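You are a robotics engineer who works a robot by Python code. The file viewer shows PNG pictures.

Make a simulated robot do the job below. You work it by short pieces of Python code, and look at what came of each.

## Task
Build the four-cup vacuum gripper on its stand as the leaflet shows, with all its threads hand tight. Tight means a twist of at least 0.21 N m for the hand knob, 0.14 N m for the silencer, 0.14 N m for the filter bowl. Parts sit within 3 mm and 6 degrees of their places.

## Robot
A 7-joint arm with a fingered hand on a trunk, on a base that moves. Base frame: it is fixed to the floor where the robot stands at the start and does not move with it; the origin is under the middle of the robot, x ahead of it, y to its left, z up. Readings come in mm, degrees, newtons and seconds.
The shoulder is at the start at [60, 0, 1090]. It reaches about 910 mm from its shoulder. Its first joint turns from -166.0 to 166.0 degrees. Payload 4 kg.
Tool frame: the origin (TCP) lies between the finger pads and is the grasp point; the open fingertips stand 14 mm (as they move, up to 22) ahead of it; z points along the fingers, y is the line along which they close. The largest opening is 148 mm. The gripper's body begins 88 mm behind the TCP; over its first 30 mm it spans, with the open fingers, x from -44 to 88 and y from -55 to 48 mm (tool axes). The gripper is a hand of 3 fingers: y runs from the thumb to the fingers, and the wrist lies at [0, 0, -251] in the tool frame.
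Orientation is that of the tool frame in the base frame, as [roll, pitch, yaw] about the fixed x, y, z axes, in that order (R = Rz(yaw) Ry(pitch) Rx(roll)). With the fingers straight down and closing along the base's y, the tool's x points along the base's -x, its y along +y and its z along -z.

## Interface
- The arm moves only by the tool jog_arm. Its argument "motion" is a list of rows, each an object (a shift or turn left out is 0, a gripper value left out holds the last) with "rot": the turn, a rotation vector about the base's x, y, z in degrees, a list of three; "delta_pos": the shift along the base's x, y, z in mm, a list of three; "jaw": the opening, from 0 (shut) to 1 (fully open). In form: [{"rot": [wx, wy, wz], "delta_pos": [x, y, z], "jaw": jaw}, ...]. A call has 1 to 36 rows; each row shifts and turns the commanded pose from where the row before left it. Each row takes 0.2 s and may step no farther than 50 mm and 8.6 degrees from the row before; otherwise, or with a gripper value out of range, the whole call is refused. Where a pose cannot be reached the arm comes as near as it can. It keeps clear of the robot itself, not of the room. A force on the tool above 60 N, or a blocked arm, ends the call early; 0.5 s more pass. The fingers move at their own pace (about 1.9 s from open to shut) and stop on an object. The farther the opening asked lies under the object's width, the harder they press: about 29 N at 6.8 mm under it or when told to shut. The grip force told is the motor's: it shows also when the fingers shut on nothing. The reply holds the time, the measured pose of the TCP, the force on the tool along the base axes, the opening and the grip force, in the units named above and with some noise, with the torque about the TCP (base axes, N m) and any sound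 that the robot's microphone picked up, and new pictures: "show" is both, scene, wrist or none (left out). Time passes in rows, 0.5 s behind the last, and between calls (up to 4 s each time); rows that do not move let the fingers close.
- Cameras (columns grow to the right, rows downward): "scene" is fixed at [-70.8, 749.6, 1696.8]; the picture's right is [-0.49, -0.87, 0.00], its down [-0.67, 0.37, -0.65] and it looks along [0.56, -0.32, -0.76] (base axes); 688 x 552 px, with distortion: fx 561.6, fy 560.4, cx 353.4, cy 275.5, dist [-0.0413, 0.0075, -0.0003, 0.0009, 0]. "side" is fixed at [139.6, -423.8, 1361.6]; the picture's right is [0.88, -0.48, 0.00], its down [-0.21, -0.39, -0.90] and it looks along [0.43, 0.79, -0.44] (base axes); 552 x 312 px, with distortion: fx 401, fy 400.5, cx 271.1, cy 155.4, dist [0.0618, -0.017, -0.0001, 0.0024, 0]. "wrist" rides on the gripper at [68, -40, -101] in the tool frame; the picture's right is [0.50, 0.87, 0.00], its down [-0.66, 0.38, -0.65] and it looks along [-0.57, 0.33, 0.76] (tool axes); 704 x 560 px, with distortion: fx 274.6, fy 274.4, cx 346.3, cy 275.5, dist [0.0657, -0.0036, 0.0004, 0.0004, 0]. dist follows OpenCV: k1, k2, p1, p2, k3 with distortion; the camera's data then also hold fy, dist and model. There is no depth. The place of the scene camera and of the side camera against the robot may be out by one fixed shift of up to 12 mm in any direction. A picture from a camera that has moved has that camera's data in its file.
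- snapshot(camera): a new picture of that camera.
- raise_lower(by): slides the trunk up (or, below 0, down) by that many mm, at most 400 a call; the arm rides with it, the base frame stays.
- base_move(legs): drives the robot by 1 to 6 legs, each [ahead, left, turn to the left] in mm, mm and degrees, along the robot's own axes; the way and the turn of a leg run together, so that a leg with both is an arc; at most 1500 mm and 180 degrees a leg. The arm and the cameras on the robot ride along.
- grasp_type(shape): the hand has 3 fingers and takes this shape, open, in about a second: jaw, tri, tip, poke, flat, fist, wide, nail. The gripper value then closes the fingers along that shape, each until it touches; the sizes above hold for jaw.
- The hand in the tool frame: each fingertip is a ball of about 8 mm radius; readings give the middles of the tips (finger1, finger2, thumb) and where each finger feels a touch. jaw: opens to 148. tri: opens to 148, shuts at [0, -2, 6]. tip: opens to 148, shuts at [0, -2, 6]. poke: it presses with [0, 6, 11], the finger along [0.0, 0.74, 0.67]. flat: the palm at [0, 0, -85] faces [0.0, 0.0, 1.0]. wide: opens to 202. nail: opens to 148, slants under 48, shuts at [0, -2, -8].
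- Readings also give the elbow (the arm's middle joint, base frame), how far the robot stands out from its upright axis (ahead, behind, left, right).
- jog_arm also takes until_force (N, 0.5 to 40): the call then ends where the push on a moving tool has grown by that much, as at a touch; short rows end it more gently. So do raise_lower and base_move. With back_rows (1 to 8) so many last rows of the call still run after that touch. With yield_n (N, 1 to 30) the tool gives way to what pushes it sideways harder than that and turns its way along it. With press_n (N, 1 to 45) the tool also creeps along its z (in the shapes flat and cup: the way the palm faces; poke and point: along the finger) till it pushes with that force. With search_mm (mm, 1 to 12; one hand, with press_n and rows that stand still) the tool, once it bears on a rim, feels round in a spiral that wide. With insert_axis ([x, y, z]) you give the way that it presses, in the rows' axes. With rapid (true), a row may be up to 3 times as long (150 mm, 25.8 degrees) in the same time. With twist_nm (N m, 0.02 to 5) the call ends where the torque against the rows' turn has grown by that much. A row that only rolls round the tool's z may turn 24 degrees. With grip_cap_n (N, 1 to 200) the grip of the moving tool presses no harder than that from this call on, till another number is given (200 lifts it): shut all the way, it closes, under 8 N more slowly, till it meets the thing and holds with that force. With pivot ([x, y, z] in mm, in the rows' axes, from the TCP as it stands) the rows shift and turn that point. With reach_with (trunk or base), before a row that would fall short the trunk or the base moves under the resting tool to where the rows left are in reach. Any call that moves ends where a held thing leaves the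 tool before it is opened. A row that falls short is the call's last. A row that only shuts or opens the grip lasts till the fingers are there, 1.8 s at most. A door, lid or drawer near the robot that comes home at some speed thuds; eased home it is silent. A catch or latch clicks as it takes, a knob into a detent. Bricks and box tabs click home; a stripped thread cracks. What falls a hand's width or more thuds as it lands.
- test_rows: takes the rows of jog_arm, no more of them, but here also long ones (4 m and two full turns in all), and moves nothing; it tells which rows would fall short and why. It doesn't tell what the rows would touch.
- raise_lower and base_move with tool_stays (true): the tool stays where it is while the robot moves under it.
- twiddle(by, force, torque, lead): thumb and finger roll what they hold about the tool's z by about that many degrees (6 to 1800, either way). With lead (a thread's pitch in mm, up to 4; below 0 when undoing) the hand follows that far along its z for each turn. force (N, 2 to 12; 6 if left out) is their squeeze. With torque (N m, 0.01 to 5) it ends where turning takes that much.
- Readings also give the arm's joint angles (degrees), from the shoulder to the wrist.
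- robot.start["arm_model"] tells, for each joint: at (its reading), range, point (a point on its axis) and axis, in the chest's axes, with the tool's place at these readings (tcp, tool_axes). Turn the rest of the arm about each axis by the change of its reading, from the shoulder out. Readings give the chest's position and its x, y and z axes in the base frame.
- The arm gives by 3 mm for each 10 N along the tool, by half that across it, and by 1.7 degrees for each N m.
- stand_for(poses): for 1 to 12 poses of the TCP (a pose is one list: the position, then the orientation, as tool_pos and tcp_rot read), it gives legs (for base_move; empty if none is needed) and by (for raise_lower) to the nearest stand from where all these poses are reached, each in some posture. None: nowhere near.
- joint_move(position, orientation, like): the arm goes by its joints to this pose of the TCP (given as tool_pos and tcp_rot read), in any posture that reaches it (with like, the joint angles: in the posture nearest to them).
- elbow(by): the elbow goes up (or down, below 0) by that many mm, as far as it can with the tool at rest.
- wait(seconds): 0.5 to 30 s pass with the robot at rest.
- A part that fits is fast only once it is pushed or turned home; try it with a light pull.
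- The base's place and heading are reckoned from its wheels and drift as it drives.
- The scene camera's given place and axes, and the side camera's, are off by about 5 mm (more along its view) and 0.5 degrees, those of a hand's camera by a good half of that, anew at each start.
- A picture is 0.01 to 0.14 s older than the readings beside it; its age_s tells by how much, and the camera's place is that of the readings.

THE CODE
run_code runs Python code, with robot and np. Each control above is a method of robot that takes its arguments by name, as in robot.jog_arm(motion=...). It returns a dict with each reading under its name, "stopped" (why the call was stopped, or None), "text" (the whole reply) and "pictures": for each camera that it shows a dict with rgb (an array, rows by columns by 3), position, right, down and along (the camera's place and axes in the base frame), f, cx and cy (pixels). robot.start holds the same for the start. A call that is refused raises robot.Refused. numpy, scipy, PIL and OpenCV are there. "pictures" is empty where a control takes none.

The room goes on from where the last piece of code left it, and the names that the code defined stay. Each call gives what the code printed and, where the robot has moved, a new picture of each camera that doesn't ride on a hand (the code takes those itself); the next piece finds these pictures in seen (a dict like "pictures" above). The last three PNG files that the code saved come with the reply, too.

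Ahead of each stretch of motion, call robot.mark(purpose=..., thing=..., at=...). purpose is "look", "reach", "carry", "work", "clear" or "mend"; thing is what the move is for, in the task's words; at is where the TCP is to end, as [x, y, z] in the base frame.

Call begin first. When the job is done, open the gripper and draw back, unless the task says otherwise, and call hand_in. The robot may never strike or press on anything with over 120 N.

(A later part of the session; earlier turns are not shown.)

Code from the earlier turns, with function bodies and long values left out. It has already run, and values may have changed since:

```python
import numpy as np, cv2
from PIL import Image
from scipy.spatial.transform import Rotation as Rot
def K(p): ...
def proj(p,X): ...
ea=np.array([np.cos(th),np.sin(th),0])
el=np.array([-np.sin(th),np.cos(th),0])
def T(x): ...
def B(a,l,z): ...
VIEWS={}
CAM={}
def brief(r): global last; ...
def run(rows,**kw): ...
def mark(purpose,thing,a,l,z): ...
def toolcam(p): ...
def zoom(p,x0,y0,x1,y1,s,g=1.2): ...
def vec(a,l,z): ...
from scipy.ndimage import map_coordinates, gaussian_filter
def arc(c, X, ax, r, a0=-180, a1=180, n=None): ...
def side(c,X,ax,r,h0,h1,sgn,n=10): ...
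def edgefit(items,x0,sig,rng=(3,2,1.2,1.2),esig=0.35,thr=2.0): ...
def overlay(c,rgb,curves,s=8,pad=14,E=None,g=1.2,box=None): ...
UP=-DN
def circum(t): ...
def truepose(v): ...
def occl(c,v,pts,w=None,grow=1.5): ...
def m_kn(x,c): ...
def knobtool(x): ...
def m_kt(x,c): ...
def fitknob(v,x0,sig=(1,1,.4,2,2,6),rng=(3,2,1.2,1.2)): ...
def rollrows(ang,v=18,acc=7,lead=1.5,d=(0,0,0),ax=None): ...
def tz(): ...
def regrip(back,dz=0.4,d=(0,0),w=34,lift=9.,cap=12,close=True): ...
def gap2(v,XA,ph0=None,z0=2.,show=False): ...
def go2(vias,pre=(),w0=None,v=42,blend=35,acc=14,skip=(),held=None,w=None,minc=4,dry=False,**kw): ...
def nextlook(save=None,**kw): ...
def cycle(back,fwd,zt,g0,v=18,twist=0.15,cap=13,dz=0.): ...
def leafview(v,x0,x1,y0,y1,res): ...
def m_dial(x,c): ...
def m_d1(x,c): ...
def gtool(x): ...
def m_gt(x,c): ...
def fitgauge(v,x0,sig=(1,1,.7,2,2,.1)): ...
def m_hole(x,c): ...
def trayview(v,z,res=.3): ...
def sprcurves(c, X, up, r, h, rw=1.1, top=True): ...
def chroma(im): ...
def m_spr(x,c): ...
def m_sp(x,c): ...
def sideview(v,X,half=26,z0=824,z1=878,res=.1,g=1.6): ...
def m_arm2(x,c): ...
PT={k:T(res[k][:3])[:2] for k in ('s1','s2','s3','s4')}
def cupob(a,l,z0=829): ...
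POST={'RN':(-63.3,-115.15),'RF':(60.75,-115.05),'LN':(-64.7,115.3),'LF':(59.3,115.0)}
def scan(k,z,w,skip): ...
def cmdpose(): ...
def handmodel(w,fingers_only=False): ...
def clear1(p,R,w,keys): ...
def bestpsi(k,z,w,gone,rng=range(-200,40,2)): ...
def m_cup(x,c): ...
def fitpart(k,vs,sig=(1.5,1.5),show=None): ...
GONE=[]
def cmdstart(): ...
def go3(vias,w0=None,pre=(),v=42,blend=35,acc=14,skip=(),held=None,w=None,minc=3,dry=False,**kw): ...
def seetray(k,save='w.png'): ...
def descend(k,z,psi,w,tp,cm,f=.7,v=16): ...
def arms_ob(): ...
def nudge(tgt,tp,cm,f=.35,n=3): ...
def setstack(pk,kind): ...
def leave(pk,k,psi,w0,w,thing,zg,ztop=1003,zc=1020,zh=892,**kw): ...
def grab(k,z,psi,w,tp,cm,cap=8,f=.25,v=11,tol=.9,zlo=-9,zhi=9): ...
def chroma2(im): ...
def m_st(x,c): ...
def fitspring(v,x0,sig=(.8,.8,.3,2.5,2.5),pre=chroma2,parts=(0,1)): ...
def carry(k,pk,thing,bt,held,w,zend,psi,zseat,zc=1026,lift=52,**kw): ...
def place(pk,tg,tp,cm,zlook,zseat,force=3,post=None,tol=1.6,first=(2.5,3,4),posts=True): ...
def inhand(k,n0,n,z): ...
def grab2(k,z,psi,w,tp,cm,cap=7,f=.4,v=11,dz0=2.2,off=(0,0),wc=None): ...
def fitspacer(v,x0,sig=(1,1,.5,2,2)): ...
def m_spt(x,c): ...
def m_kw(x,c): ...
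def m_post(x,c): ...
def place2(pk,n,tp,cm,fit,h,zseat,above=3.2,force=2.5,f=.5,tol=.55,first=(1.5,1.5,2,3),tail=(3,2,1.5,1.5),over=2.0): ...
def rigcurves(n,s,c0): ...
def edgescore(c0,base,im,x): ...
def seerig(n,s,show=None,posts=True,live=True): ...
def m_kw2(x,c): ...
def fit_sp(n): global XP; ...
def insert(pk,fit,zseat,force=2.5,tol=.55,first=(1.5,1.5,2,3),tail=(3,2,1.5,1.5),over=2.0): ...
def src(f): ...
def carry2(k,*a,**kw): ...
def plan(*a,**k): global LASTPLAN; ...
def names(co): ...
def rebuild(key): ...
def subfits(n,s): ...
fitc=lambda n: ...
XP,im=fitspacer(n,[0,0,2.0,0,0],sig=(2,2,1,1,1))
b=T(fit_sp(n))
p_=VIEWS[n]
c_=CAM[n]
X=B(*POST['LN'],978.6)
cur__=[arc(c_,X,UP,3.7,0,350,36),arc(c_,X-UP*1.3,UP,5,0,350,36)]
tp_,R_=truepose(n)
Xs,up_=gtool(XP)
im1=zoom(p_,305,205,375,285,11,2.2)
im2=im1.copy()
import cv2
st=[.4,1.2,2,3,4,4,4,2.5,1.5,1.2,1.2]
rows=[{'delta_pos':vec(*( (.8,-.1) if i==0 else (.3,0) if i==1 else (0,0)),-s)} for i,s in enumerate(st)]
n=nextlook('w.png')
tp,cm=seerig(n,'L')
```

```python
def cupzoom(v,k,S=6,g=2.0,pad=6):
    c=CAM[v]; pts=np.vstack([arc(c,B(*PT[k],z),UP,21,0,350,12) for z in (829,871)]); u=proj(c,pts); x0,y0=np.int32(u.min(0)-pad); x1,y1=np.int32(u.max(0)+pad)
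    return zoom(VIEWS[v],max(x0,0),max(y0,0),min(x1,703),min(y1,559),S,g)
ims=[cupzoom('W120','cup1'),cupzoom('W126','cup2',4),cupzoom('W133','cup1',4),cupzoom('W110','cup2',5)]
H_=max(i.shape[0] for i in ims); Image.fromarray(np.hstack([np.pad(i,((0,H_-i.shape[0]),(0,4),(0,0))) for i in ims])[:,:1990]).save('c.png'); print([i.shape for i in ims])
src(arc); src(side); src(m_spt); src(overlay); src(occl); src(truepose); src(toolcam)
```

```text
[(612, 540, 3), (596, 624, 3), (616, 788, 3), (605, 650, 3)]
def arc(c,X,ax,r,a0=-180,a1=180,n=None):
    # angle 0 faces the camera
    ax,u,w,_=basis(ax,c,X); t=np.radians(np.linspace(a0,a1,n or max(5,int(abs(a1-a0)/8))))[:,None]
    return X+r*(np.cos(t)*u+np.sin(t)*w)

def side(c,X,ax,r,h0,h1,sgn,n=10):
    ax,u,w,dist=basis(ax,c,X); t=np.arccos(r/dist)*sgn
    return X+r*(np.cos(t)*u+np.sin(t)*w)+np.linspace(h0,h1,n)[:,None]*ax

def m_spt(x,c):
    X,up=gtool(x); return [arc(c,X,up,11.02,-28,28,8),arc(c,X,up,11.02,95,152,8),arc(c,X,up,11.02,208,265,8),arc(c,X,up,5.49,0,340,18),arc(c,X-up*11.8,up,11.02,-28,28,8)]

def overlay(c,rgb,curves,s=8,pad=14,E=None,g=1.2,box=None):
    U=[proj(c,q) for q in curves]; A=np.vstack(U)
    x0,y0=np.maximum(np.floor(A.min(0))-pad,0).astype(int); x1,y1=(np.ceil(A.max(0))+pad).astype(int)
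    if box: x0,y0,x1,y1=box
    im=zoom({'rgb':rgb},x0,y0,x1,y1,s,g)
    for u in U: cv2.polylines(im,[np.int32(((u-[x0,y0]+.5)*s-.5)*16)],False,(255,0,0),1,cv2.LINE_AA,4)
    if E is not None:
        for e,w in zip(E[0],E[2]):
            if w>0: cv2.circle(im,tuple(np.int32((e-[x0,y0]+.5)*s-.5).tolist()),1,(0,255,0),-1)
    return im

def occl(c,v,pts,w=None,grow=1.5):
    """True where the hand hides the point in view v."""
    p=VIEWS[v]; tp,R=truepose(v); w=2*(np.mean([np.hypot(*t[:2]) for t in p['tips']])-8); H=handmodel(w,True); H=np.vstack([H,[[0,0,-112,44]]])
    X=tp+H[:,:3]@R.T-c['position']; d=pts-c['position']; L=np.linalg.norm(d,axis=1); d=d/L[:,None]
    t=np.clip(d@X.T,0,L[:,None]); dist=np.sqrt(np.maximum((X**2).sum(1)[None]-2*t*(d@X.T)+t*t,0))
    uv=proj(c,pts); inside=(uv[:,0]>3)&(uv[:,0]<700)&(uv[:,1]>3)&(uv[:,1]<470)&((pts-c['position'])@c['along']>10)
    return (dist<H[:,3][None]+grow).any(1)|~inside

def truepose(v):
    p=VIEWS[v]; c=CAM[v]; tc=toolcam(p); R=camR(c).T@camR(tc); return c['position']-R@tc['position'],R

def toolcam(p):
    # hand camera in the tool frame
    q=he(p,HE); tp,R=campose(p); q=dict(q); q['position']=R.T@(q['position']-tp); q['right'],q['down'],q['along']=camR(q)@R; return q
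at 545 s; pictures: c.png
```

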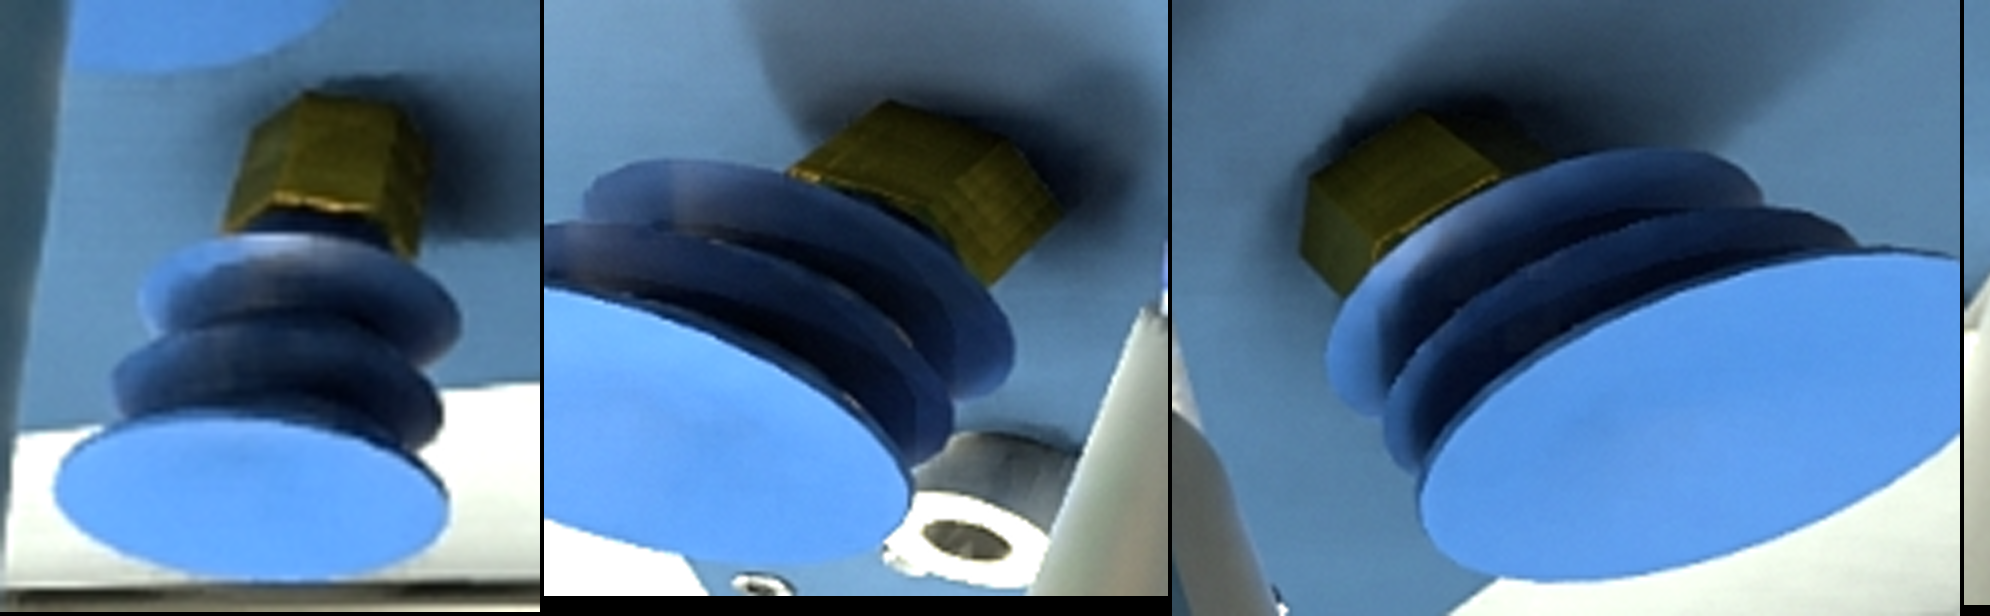

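```python
def hexpts(X,R,rh,yaw,h):
    t=np.radians(yaw+60*np.arange(7)); return X+np.c_[rh*np.cos(t),rh*np.sin(t),np.full(7,h)]@R.T
def cupcurves(X,R,c,S,yaw=None,hexe=True):
    """X foot centre, R[:,2] axis. S=(z1,r1,z2,r2,z3,r3,rh)"""
    up=R[:,2]; z1,r1,z2,r2,z3,r3,rh=S
    out=[arc(c,X+up*z3,up,r3,0,350,36),arc(c,X+up*z2,up,r2,-70,70,15),arc(c,X+up*z1,up,r1,-70,70,15)]
    return out
S0=np.array([22,17.7,32,17.7,41.6,19.9,11.])
VC=[('W120','cup1'),('W126','cup2'),('W133','cup1'),('W110','cup2'),('W117','cup1'),('W131','cup1'),('W124','cup2'),('W118','cup1')]
its=[]
for i,(v,k) in enumerate(VC):
    X0=B(*PT[k],829); base_=cupcurves(X0,np.eye(3),CAM[v],S0); oks=[np.where(~occl(CAM[v],v,q_))[0] for q_ in base_]
    def fn(x,c,i=i,X0=X0,oks=oks):
        cc=cupcurves(X0+np.r_[x[7+2*i:9+2*i],0],np.eye(3),c,x[:7]); o=[]
        for q_,idx in zip(cc,oks): o+=[q_[g_] for g_ in np.split(idx,np.where(np.diff(idx)>1)[0]+1) if len(g_)>=3]
        return o
    its.append((CAM[v],VIEWS[v]['rgb']*1.3,fn))
xx=edgefit(its,np.r_[S0,np.zeros(2*len(VC))],[2,1,2,1,.3,.3,1]+[.5]*(2*len(VC)),rng=(3,2,1.5,1.2),thr=1.2); print(xx[:7],edgefit.sd[:7],edgefit.rms,xx[7:])
ims=[overlay(c_,im_,fn(xx,c_),4,pad=22,E=edgefit.M[i],g=1.5) for i,(c_,im_,fn) in enumerate(its)][:3]
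H_=max(i.shape[0] for i in ims); Image.fromarray(np.hstack([np.pad(i,((0,H_-i.shape[0]),(0,4),(0,0))) for i in ims])[:,:1990]).save('c.png')
```

```text
[21.62 17.78 31.68 17.81 41.74 19.91 11.  ] [0.18 0.07 0.16 0.07 0.13 0.03 1.  ] 0.2806087815066658 [ 0.85  0.14 -0.34  0.44 -0.21  0.23 -0.07 -1.07  0.19  0.08 -0.04 -0.05 -0.09  0.2   0.66  0.21]
at 545 s; pictures: c.png
```

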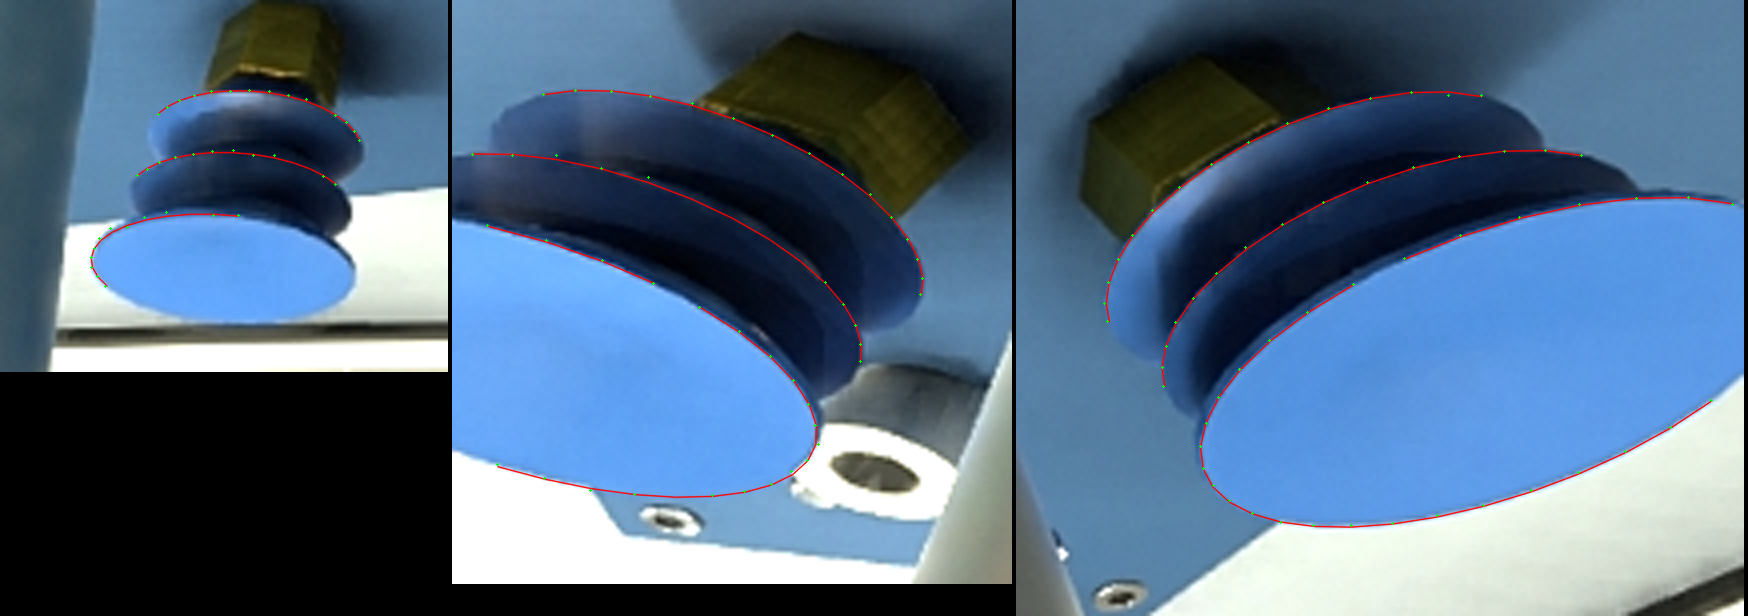

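```python
SC=np.array([21.7,17.8,31.7,17.8,41.7,19.9,11.])
bestpsi('cup3',861.5,50,GONE,range(-140,30,2))
r=leave('LN','cup3',-86,31,50,'suction cup',861.5,zh=899); setstack('LN','spacer')
n,tp,cm=seetray('cup3'); print(fitpart('cup3',[n]),PT['cup3'])
```

```text
cup3 861.5 50 [(-86, 16.5, 'pins')]
14 rows; clearance {'armLnear': (6.3, 0)}
t=549.5 T=[  7.83 406.55 898.7 ] psi=-85.8 tilt=[0.2  0.01] F=[-0.15 -0.49  0.9 ] M=[0.0, -0.01, -0.02] w=50.0 g=0.0 q=[-63.5, 54.0, -30.7, 83.2, 31.6, 51.4, 20.2] trunk=2.0  ["joints allow a turn about the tool's z of: [170.0, -250.0]"]
W138 camTCP [  7.89 406.49 898.61] psi -85.95 tilt [ 0.17 -0.06] tips [[29.0, 17.4, 6.0], [-29.4, 15.4, 6.1], [0.5, -33.5, 5.6]]
  used ['cup2', 'cup3', 'cup4'] shift [-1.24 -0.26  0.47] rms 0.38 TCP [  6.67 406.86 899.07] cmd [  7.34 406.16 898.83] res [-0.67  0.7   0.24]
[  7.85 405.73] [  7.77 405.7 ]
at 550 s; pictures: scene, side, w.png
```

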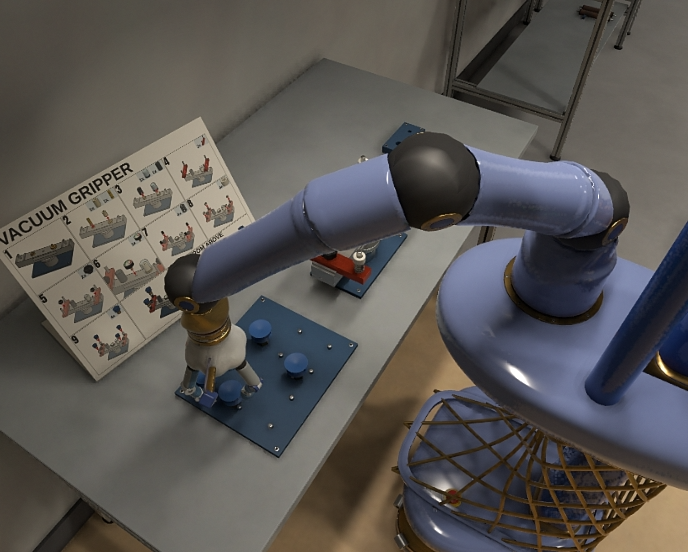

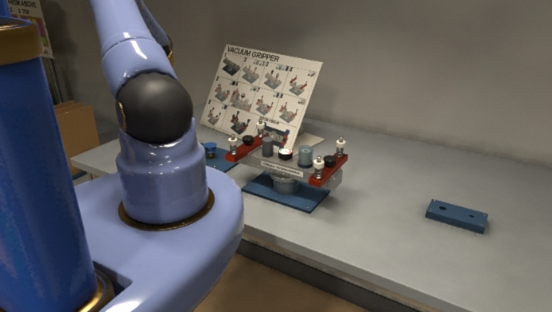

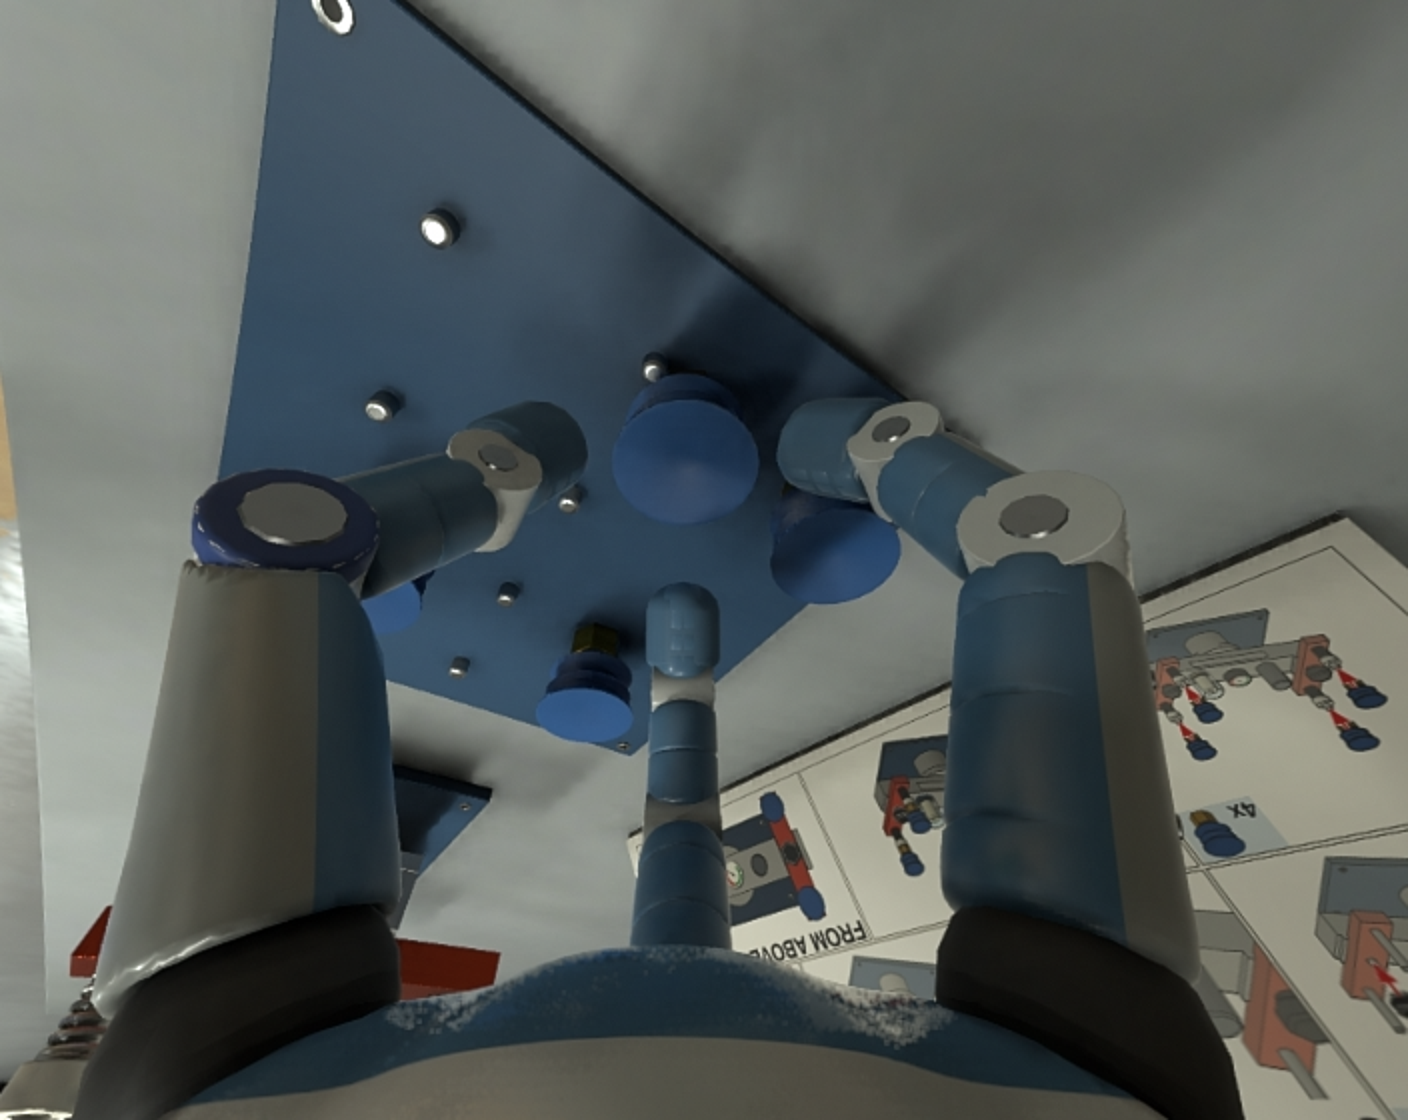

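```python
r=grab2('cup3',861.4,-86,50,tp,cm,cap=12,wc=45)
n,tp,cm=seetray('cup3','w.png')
def cuptool(x):
    R=Rot.from_rotvec(np.radians([x[3],x[4],0])).as_matrix()@np.diag([1,-1,-1.]); return x[:3]-R[:,2]*27,R
def m_ct(x,c):
    X,R=cuptool(x); up=R[:,2]
    return [arc(c,X+up*SC[4],up,SC[5],0,350,36),arc(c,X+up*SC[2],up,SC[3],-32,32,9),arc(c,X+up*SC[0],up,SC[1],-32,32,9)]
def fitcup(v,x0,sig=(1.5,1.5,1.5,2,2),rng=(3,2,1.2,1.2)):
    p=VIEWS[v]; c=toolcam(p); x=edgefit([(c,p['rgb']*1.4,m_ct)],x0,sig,rng=rng,thr=1.2); tp,R=truepose(v); X,Rc=cuptool(x); upw=R@Rc[:,2]
    print('cup in tool',x,'sd',edgefit.sd,'foot in tool',X,'rms %.2f'%edgefit.rms,'tips',circum(p['tips']),'| foot',T(tp+R@X),'up',np.degrees([upw@ea,upw@el]))
    return x,overlay(c,p['rgb']*1.4,m_ct(x,c),7,pad=22,E=edgefit.M[0],g=1.3)
XC,im=fitcup(n,[0,0,5.5,0,0]); Image.fromarray(im).save('c.png')
```

```text
clearance {}
t=550.9 T=[  5.81 405.38 861.8 ] psi=-85.9 tilt=[-0.02  0.3 ] F=[ 1.13  0.18 -0.3 ] M=[-0.01, 0.05, 0.0] w=50.0 g=0.1 q=[-61.9, 57.5, -28.3, 83.1, 33.1, 47.7, 18.9] trunk=2.0  ["joints allow a turn about the tool's z of: [170.0, -250.0]"]
W139 camTCP [  6.95 405.11 861.49] psi -85.89 tilt [-0.07  0.31] tips [[29.0, 17.4, 6.0], [-29.4, 15.4, 6.1], [0.5, -33.5, 5.6]]
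  used ['cup3', 'cup4'] shift [-1.03 -0.3   0.15] rms 0.36 TCP [  5.9  405.34 861.64] cmd [  7.96 405.42 863.43] res [-2.06 -0.08 -1.8 ]
  left [ 1.6   0.26 -0.6 ] [ 0.15 -0.08]
t=552.7 T=[  7.84 405.75 862.2 ] psi=-85.9 tilt=[-0.02  0.3 ] F=[ 0.31 -0.06  0.2 ] M=[0.01, 0.0, -0.01] w=38.8 g=9.8 q=[-61.7, 57.7, -28.3, 82.9, 33.1, 47.7, 18.8] trunk=2.0  ['mean force: [0.03, -0.03, 0.0]', 'touch: [[14.4, 6.9, 3.6], [-15.6, 8.6, 4.0], [0.2, -18.2, 4.3]]', "joints allow a turn about the tool's z of: [170.0, -250.0]"]
W140 camTCP [  7.66 404.82 862.57] psi -85.89 tilt [-0.07  0.24] tips [[20.7, 10.4, 3.3], [-21.3, 12.1, 3.3], [0.3, -24.4, 4.7]]
  used ['cup3', 'cup4'] shift [-0.7   0.63 -1.22] rms 0.32 TCP [  7.35 405.72 861.35] cmd [  9.42 405.46 862.37] res [-2.07  0.25 -1.02]
cup in tool [-0.83 -0.54  4.26 -1.85 -0.03] sd [0.15 0.12 0.19 0.36 0.29] foot in tool [-0.85  0.33 31.25] rms 0.31 tips (array([-0.77, -0.39,  3.77]), np.float64(24.031174893919665)) | foot [  7.71 405.03 830.09] up [-1.78 -0.35]
at 553 s; pictures: scene, side, w.png, c.png
```

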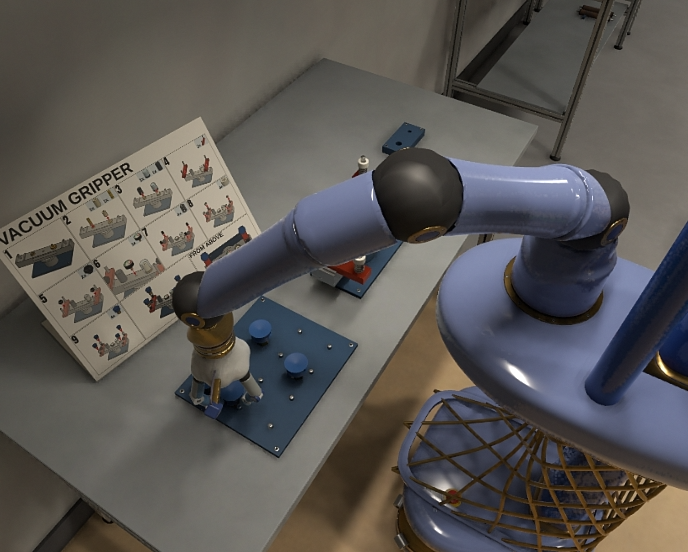

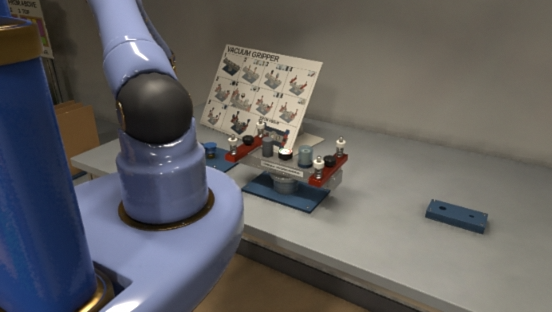

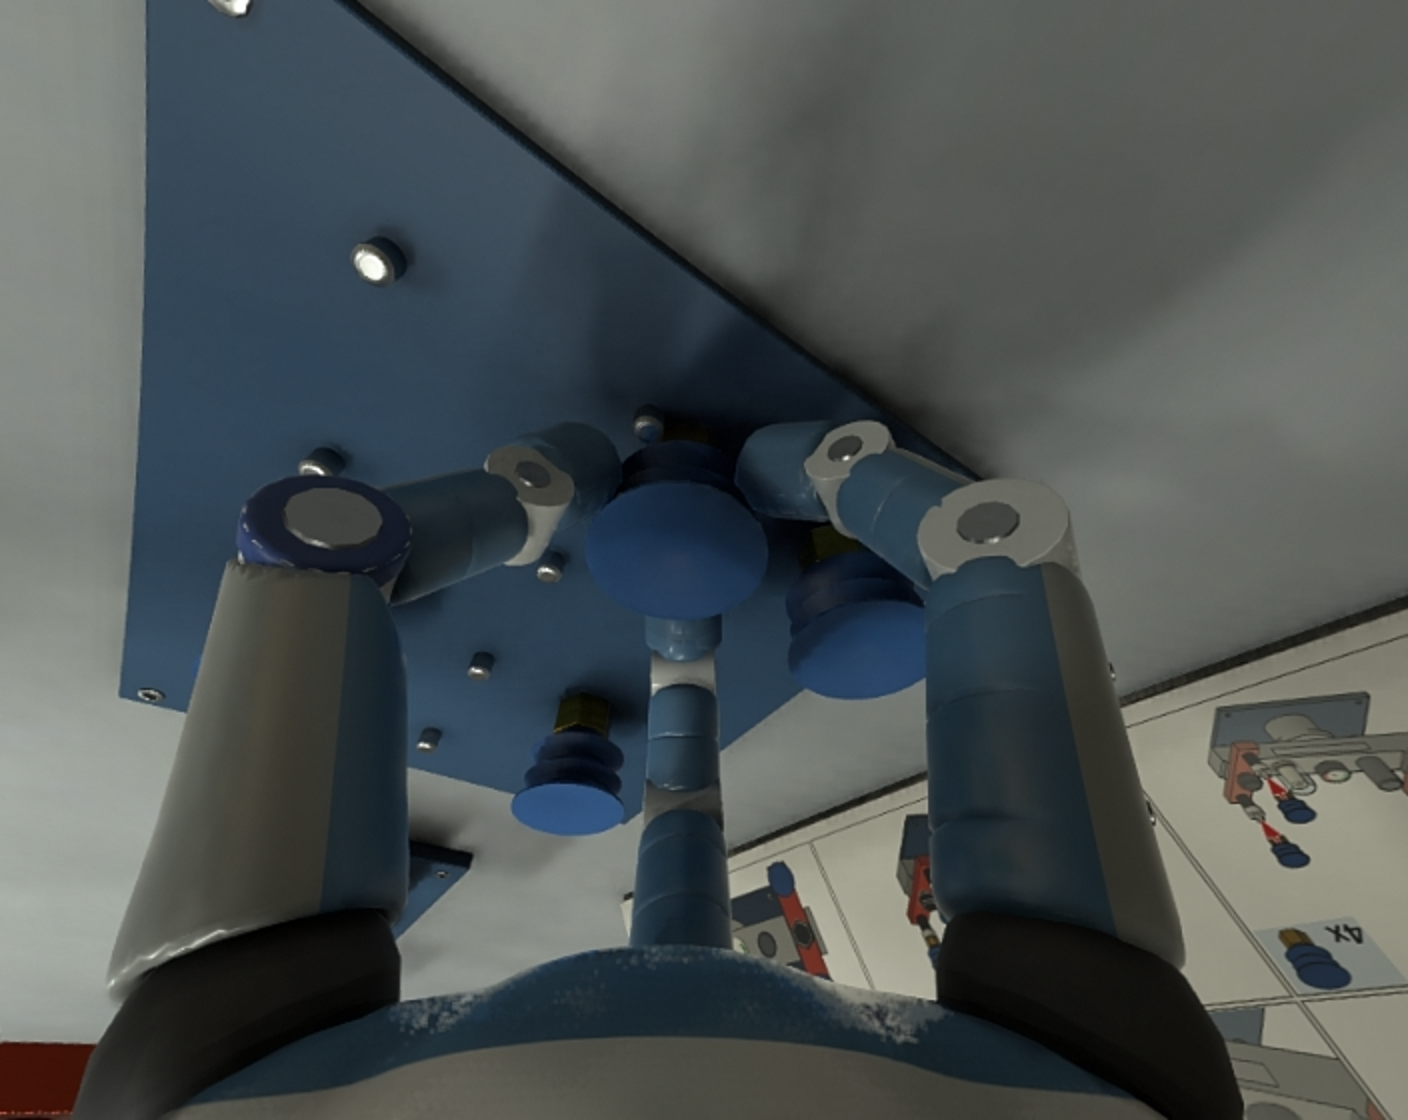

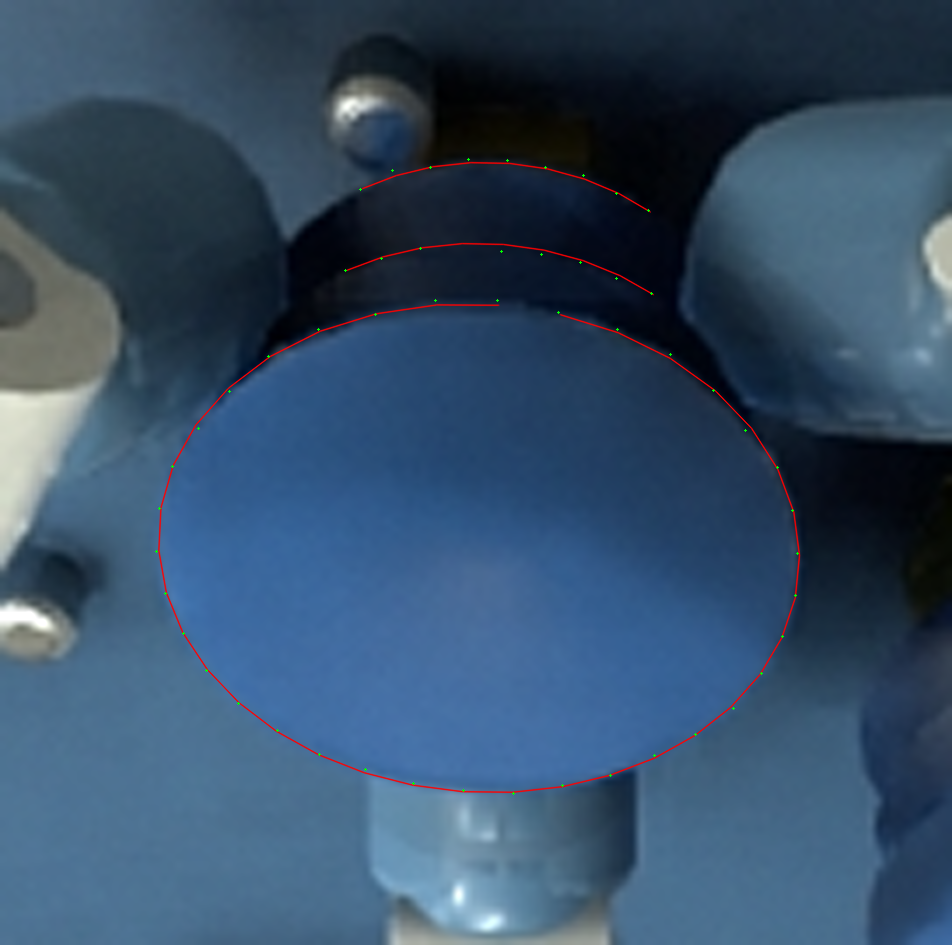

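```python
x_,_=fitcup('W139',[2,0,5.5,0,0],sig=(3,3,2,2,2))
HC=np.vstack([[[0,0,-6,20],[0,0,5,18]],[[7*np.cos(t),7*np.sin(t),z,4] for t in np.arange(0,6.28,.785) for z in (22,28)]])
X_,R_=cuptool(XC); bt=X_.copy()
carry2('cup3','RF','suction cup',bt,HC,32,1020,-60,998,lift=70,zc=1040,dry=True)
print(LASTPLAN[1][0])
```

```text
cup in tool [ 1.31  1.42  4.46 -3.22 -2.19] sd [0.35 0.25 0.38 0.5  0.52] foot in tool [ 0.27  2.93 31.4 ] rms 0.35 tips (array([0.36, 0.01, 5.9 ]), np.float64(33.50675942352551)) | foot [  8.77 405.99 830.24] up [-3.29  1.64]
19 rows; clearance {'armRfar': (9.0, 56), 'pins': (3.0, 0)}
[(np.float64(9.421657822621555), np.float64(405.46447870611615), np.float64(932.3671386305151), np.float64(-85.90000000000002)), (np.float64(6.595160475835088), np.float64(281.18579148244646), 1040, np.float64(-76.83500000000001)), (np.float64(55.79102467021949), np.float64(-89.38079902644974), 1043, np.float64(-61.295)), (np.float64(59.990349107762896), np.float64(-114.38079902644974), 1020, -60)]
at 553 s; pictures: scene, side
```

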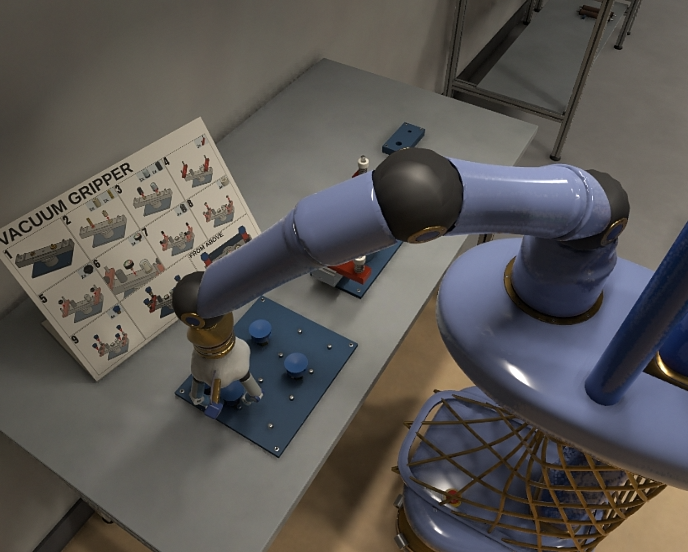

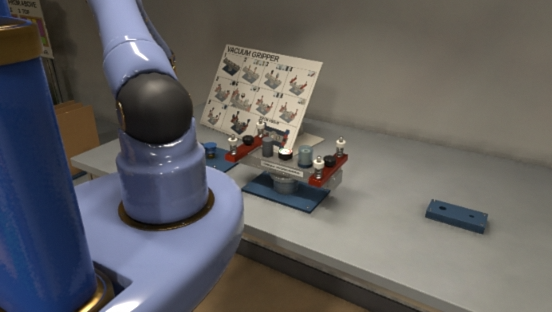

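```python
bt=np.array([-.8,-.3,31.8])
carry2('cup3','RF','suction cup',bt,HC,32,1019,-60,998,lift=70,zc=1040,minc=2)
n=nextlook('w.png'); tp,cm=seerig(n,'R',show='r.png'); XC,im=fitcup(n,[-.8,-.4,4.6,0,0]); Image.fromarray(im).save('c.png')
```

```text
19 rows; clearance {'armRfar': (8.1, 56), 'pins': (3.0, 0)}
t=557.0 T=[  60.31 -115.83 1018.9 ] psi=-60.3 tilt=[ 0.15 -0.26] F=[-0.7  -0.65 -0.7 ] M=[0.0, 0.02, 0.02] w=38.5 g=12.0 q=[-10.8, 31.0, -38.4, 101.9, 22.8, 55.0, -65.8] trunk=2.0  ['touch: [[16.1, 7.7, 4.4], [-14.8, 9.2, 3.5], [0.8, -19.2, 4.4]]', "joints allow a turn about the tool's z of: [270.0, -170.0]"]
W141 camTCP [  59.31 -116.71 1019.27] psi -60.23 tilt [ 0.12 -0.19] tips [[20.1, 10.3, 5.4], [-20.1, 11.9, 4.0], [0.5, -24.2, 4.2]]
   W141 off prior [-0.62  1.03  1.24] sd [0.05 0.06 0.25] rms 0.39 TCP [  58.88 -115.32 1020.21] cmd [  60.82 -113.8  1019.6 ] res [-1.94 -1.52  0.61]
cup in tool [-0.37 -0.84  3.81 -1.66 -0.45] sd [0.13 0.09 0.16 0.32 0.23] foot in tool [-0.59 -0.06 30.79] rms 0.25 tips (array([-0.47, -0.83,  4.53]), np.float64(23.391639628735025)) | foot [  59.18 -115.96  989.42] up [-1.78 -0.24]
at 557 s; pictures: scene, side, w.png, r.png, c.png
```

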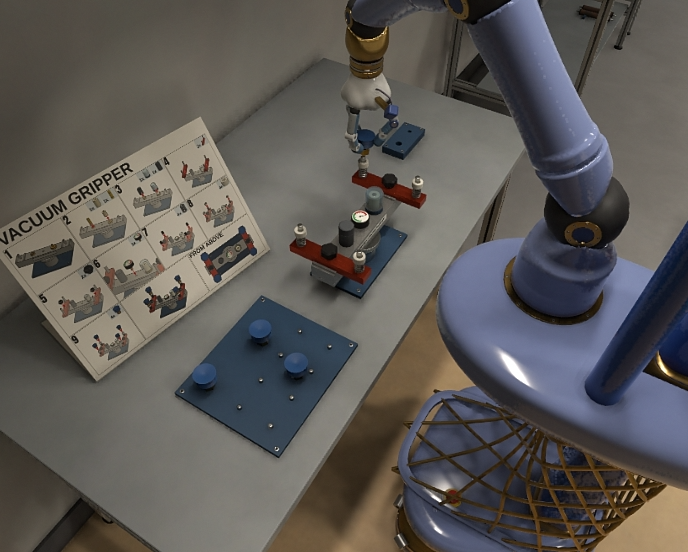

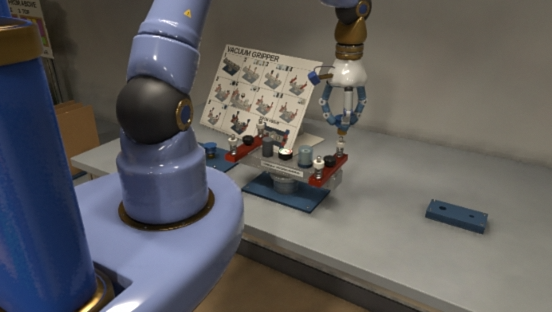

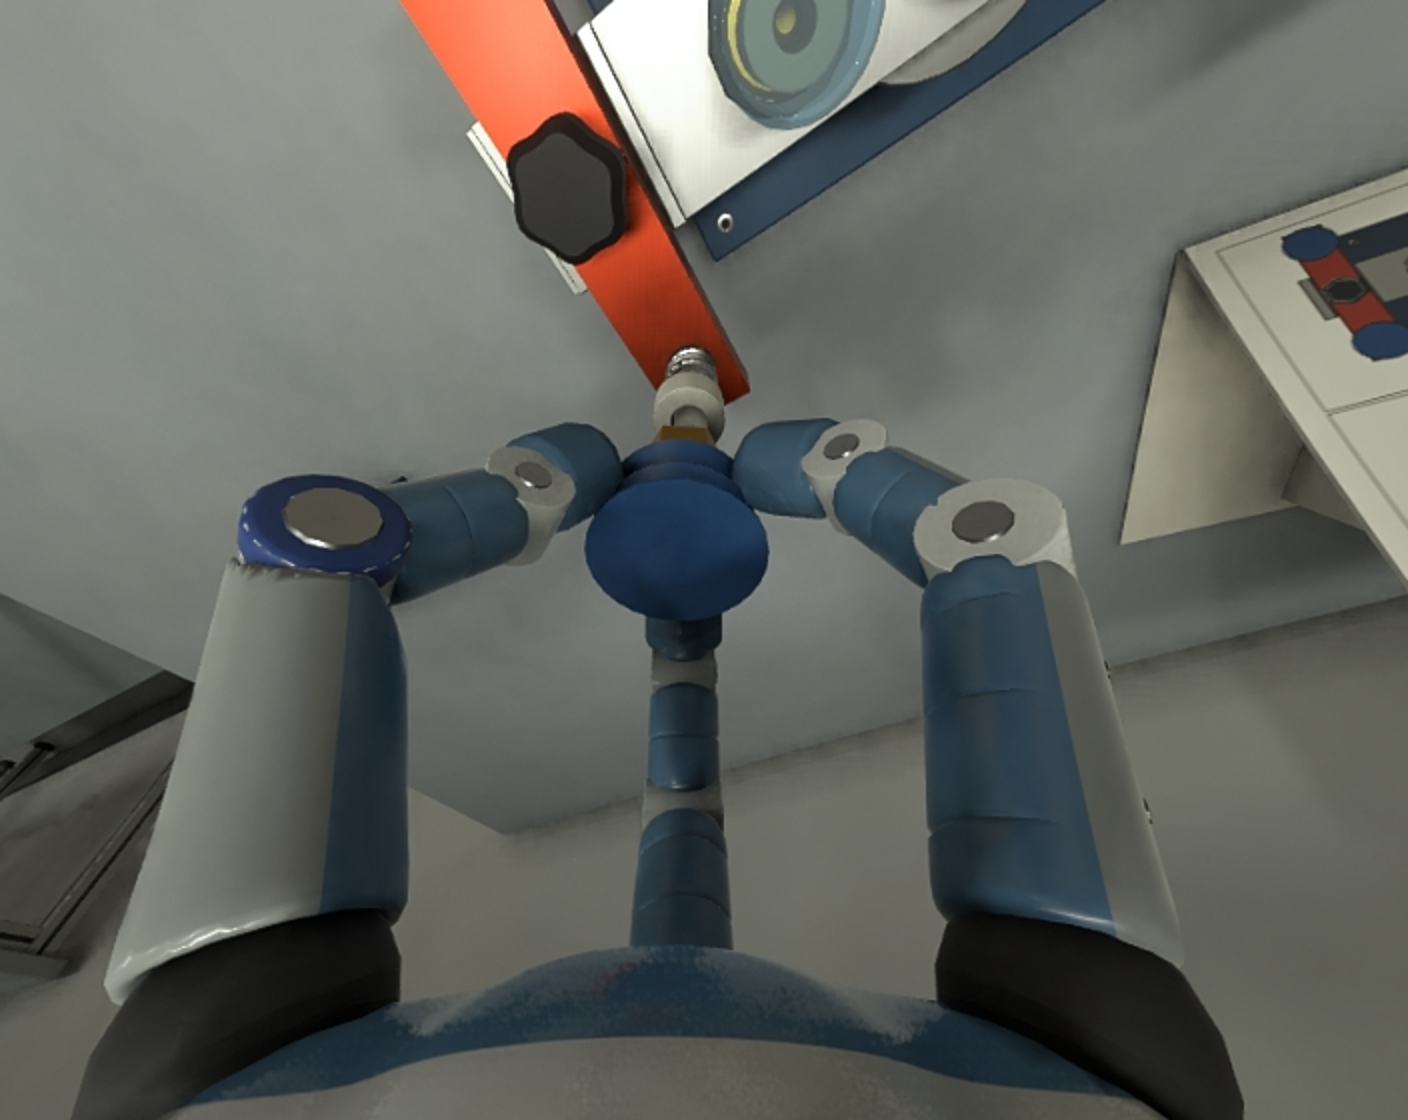

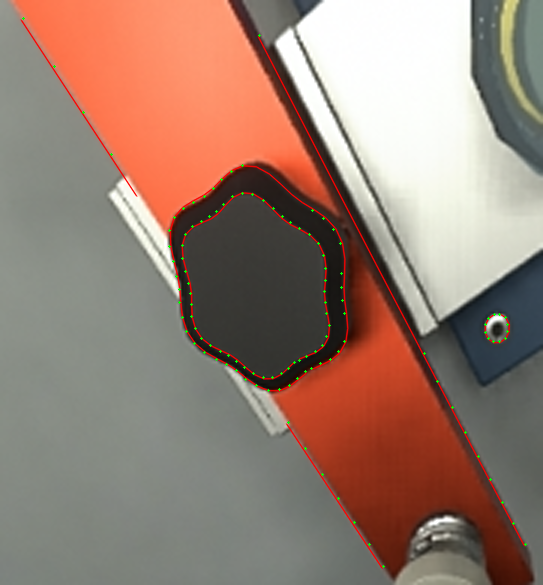

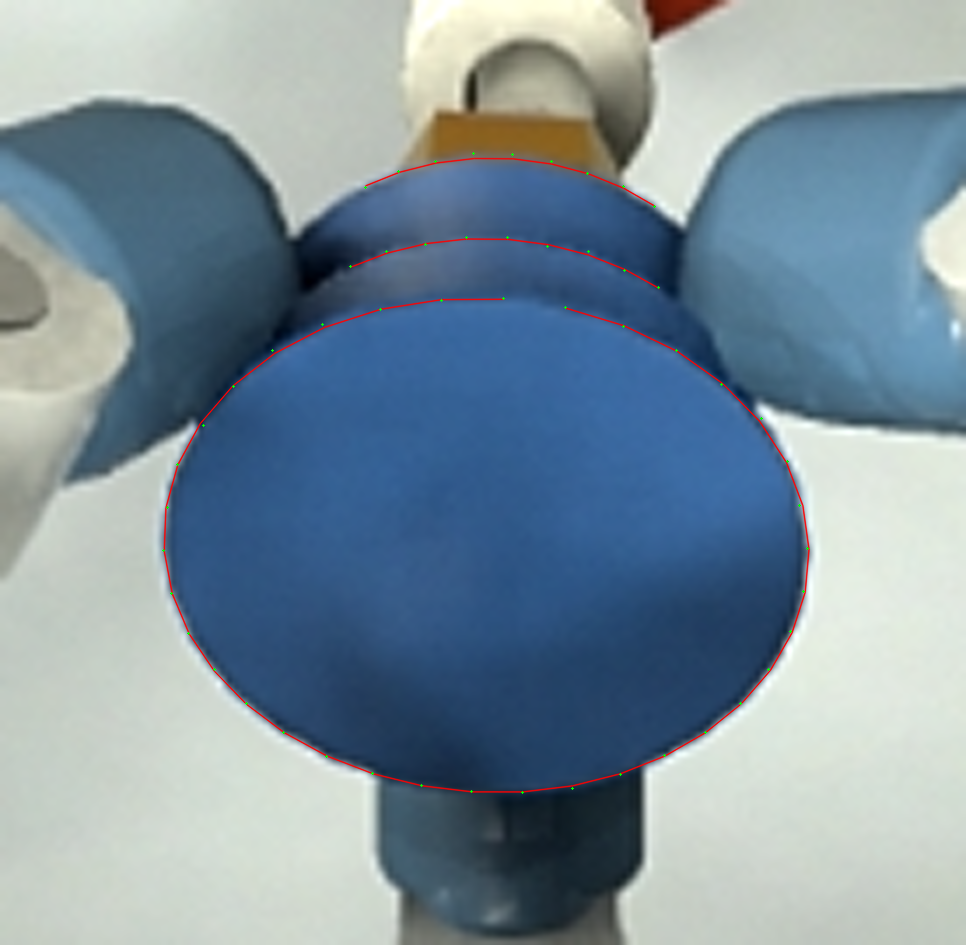

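```python
def hexsel(X,R,c,rh,yaw,H=14,margin=1.0):
    """Which outline points of the hex foot can be seen: list of (kind, i, parameters)."""
    C=R.T@(c['position']-X); t=np.radians(yaw+60*np.arange(7)); V=np.c_[rh*np.cos(t),rh*np.sin(t),np.zeros(7)]
    front=[(C-V[i])[:2]@(V[i]+V[i+1])[:2]>0 for i in range(6)]; sel=[]
    def vis(Q):
        ok=np.ones(len(Q),bool)
        for z,r_ in ((SC[0],SC[1]),(SC[2],SC[3]),(SC[4],SC[5])):
            s=(z-Q[:,2])/(C[2]-Q[:,2]); ok&=np.linalg.norm((Q+(C-Q)*s[:,None])[:,:2],axis=1)>r_+margin
        return ok
    for i in range(6):
        if front[i]:
            s=np.linspace(.08,.92,12); ok=vis(V[i]+(V[i+1]-V[i])*s[:,None])
            if ok.sum()>=2: sel.append(('b',i,s[ok]))
        if front[i]!=front[i-1]:
            s=np.linspace(1,H-1,12); ok=vis(V[i]+np.outer(s,[0,0,1]))
            if ok.sum()>=2: sel.append(('v',i,s[ok]))
    return sel
def hexcurves(X,R,rh,yaw,sel):
    t=np.radians(yaw+60*np.arange(7)); V=np.c_[rh*np.cos(t),rh*np.sin(t),np.zeros(7)]
    return [X+(V[i]+(V[i+1]-V[i])*s[:,None] if k=='b' else V[i]+np.outer(s,[0,0,1]))@R.T for k,i,s in sel]
def yellow(im):
    im=np.asarray(im,np.float32); y=np.clip((im[...,0]+im[...,1])/2-im[...,2]+25,0,None); return np.repeat(y[...,None],3,2)*3
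ims=[]
for v,k in (('W120','cup1'),('W126','cup2'),('W133','cup1'),('W140','cup1'),('W131','cup1')):
    c_=CAM[v]; X0=B(*PT[k],829); im_=VIEWS[v]['rgb']*2.; sm=gaussian_filter(np.sqrt(np.maximum(im_,0).astype(np.float32))*16,(.6,.6,0))
    # place by the rings first
    y=edgefit([(c_,im_,lambda x,c:cupcurves(X0+np.r_[x,0],np.eye(3),c,SC)[1:])],[0,0],[1,1],thr=1.2); X0=X0+np.r_[y,0]
    sc=[edgescore(c_,hexcurves(X0,np.eye(3),11.2,yw,hexsel(X0,np.eye(3),c_,11.2,yw)),sm,np.zeros(3)) for yw in range(0,60,2)]; yw=2*int(np.argmax(sc))
    sel=hexsel(X0,np.eye(3),c_,11.2,yw); f=lambda x,c:hexcurves(X0+np.r_[x[2:4],0],np.eye(3),x[0],x[1],sel)
    x_=edgefit([(c_,im_,f)],[11.2,yw,0,0],[1,10,.3,.3],rng=(2,1.5,1.2),thr=1.2); print(v,k,x_,edgefit.sd,'%.2f'%edgefit.rms)
    ims.append(overlay(c_,im_,f(x_,c_),5,pad=6,E=edgefit.M[0],g=1.3))
H_=max(i.shape[0] for i in ims); Image.fromarray(np.hstack([np.pad(i,((0,H_-i.shape[0]),(0,4),(0,0))) for i in ims])[:,:1990]).save('c.png')
```

```text
W120 cup1 [11.23 33.16 -0.17  0.05] [0.07 1.27 0.14 0.05] 0.26
W126 cup2 [11.33 18.66  0.15  0.23] [0.04 0.94 0.08 0.08] 0.36
W133 cup1 [11.34 33.15  0.01  0.07] [0.05 0.68 0.08 0.04] 0.23
W140 cup1 [11.21 33.68 -0.16  0.16] [0.09 1.29 0.13 0.11] 0.36
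W131 cup1 [11.17 31.44  0.13 -0.06] [0.11 0.99 0.13 0.08] 0.24
at 557 s; pictures: c.png
```

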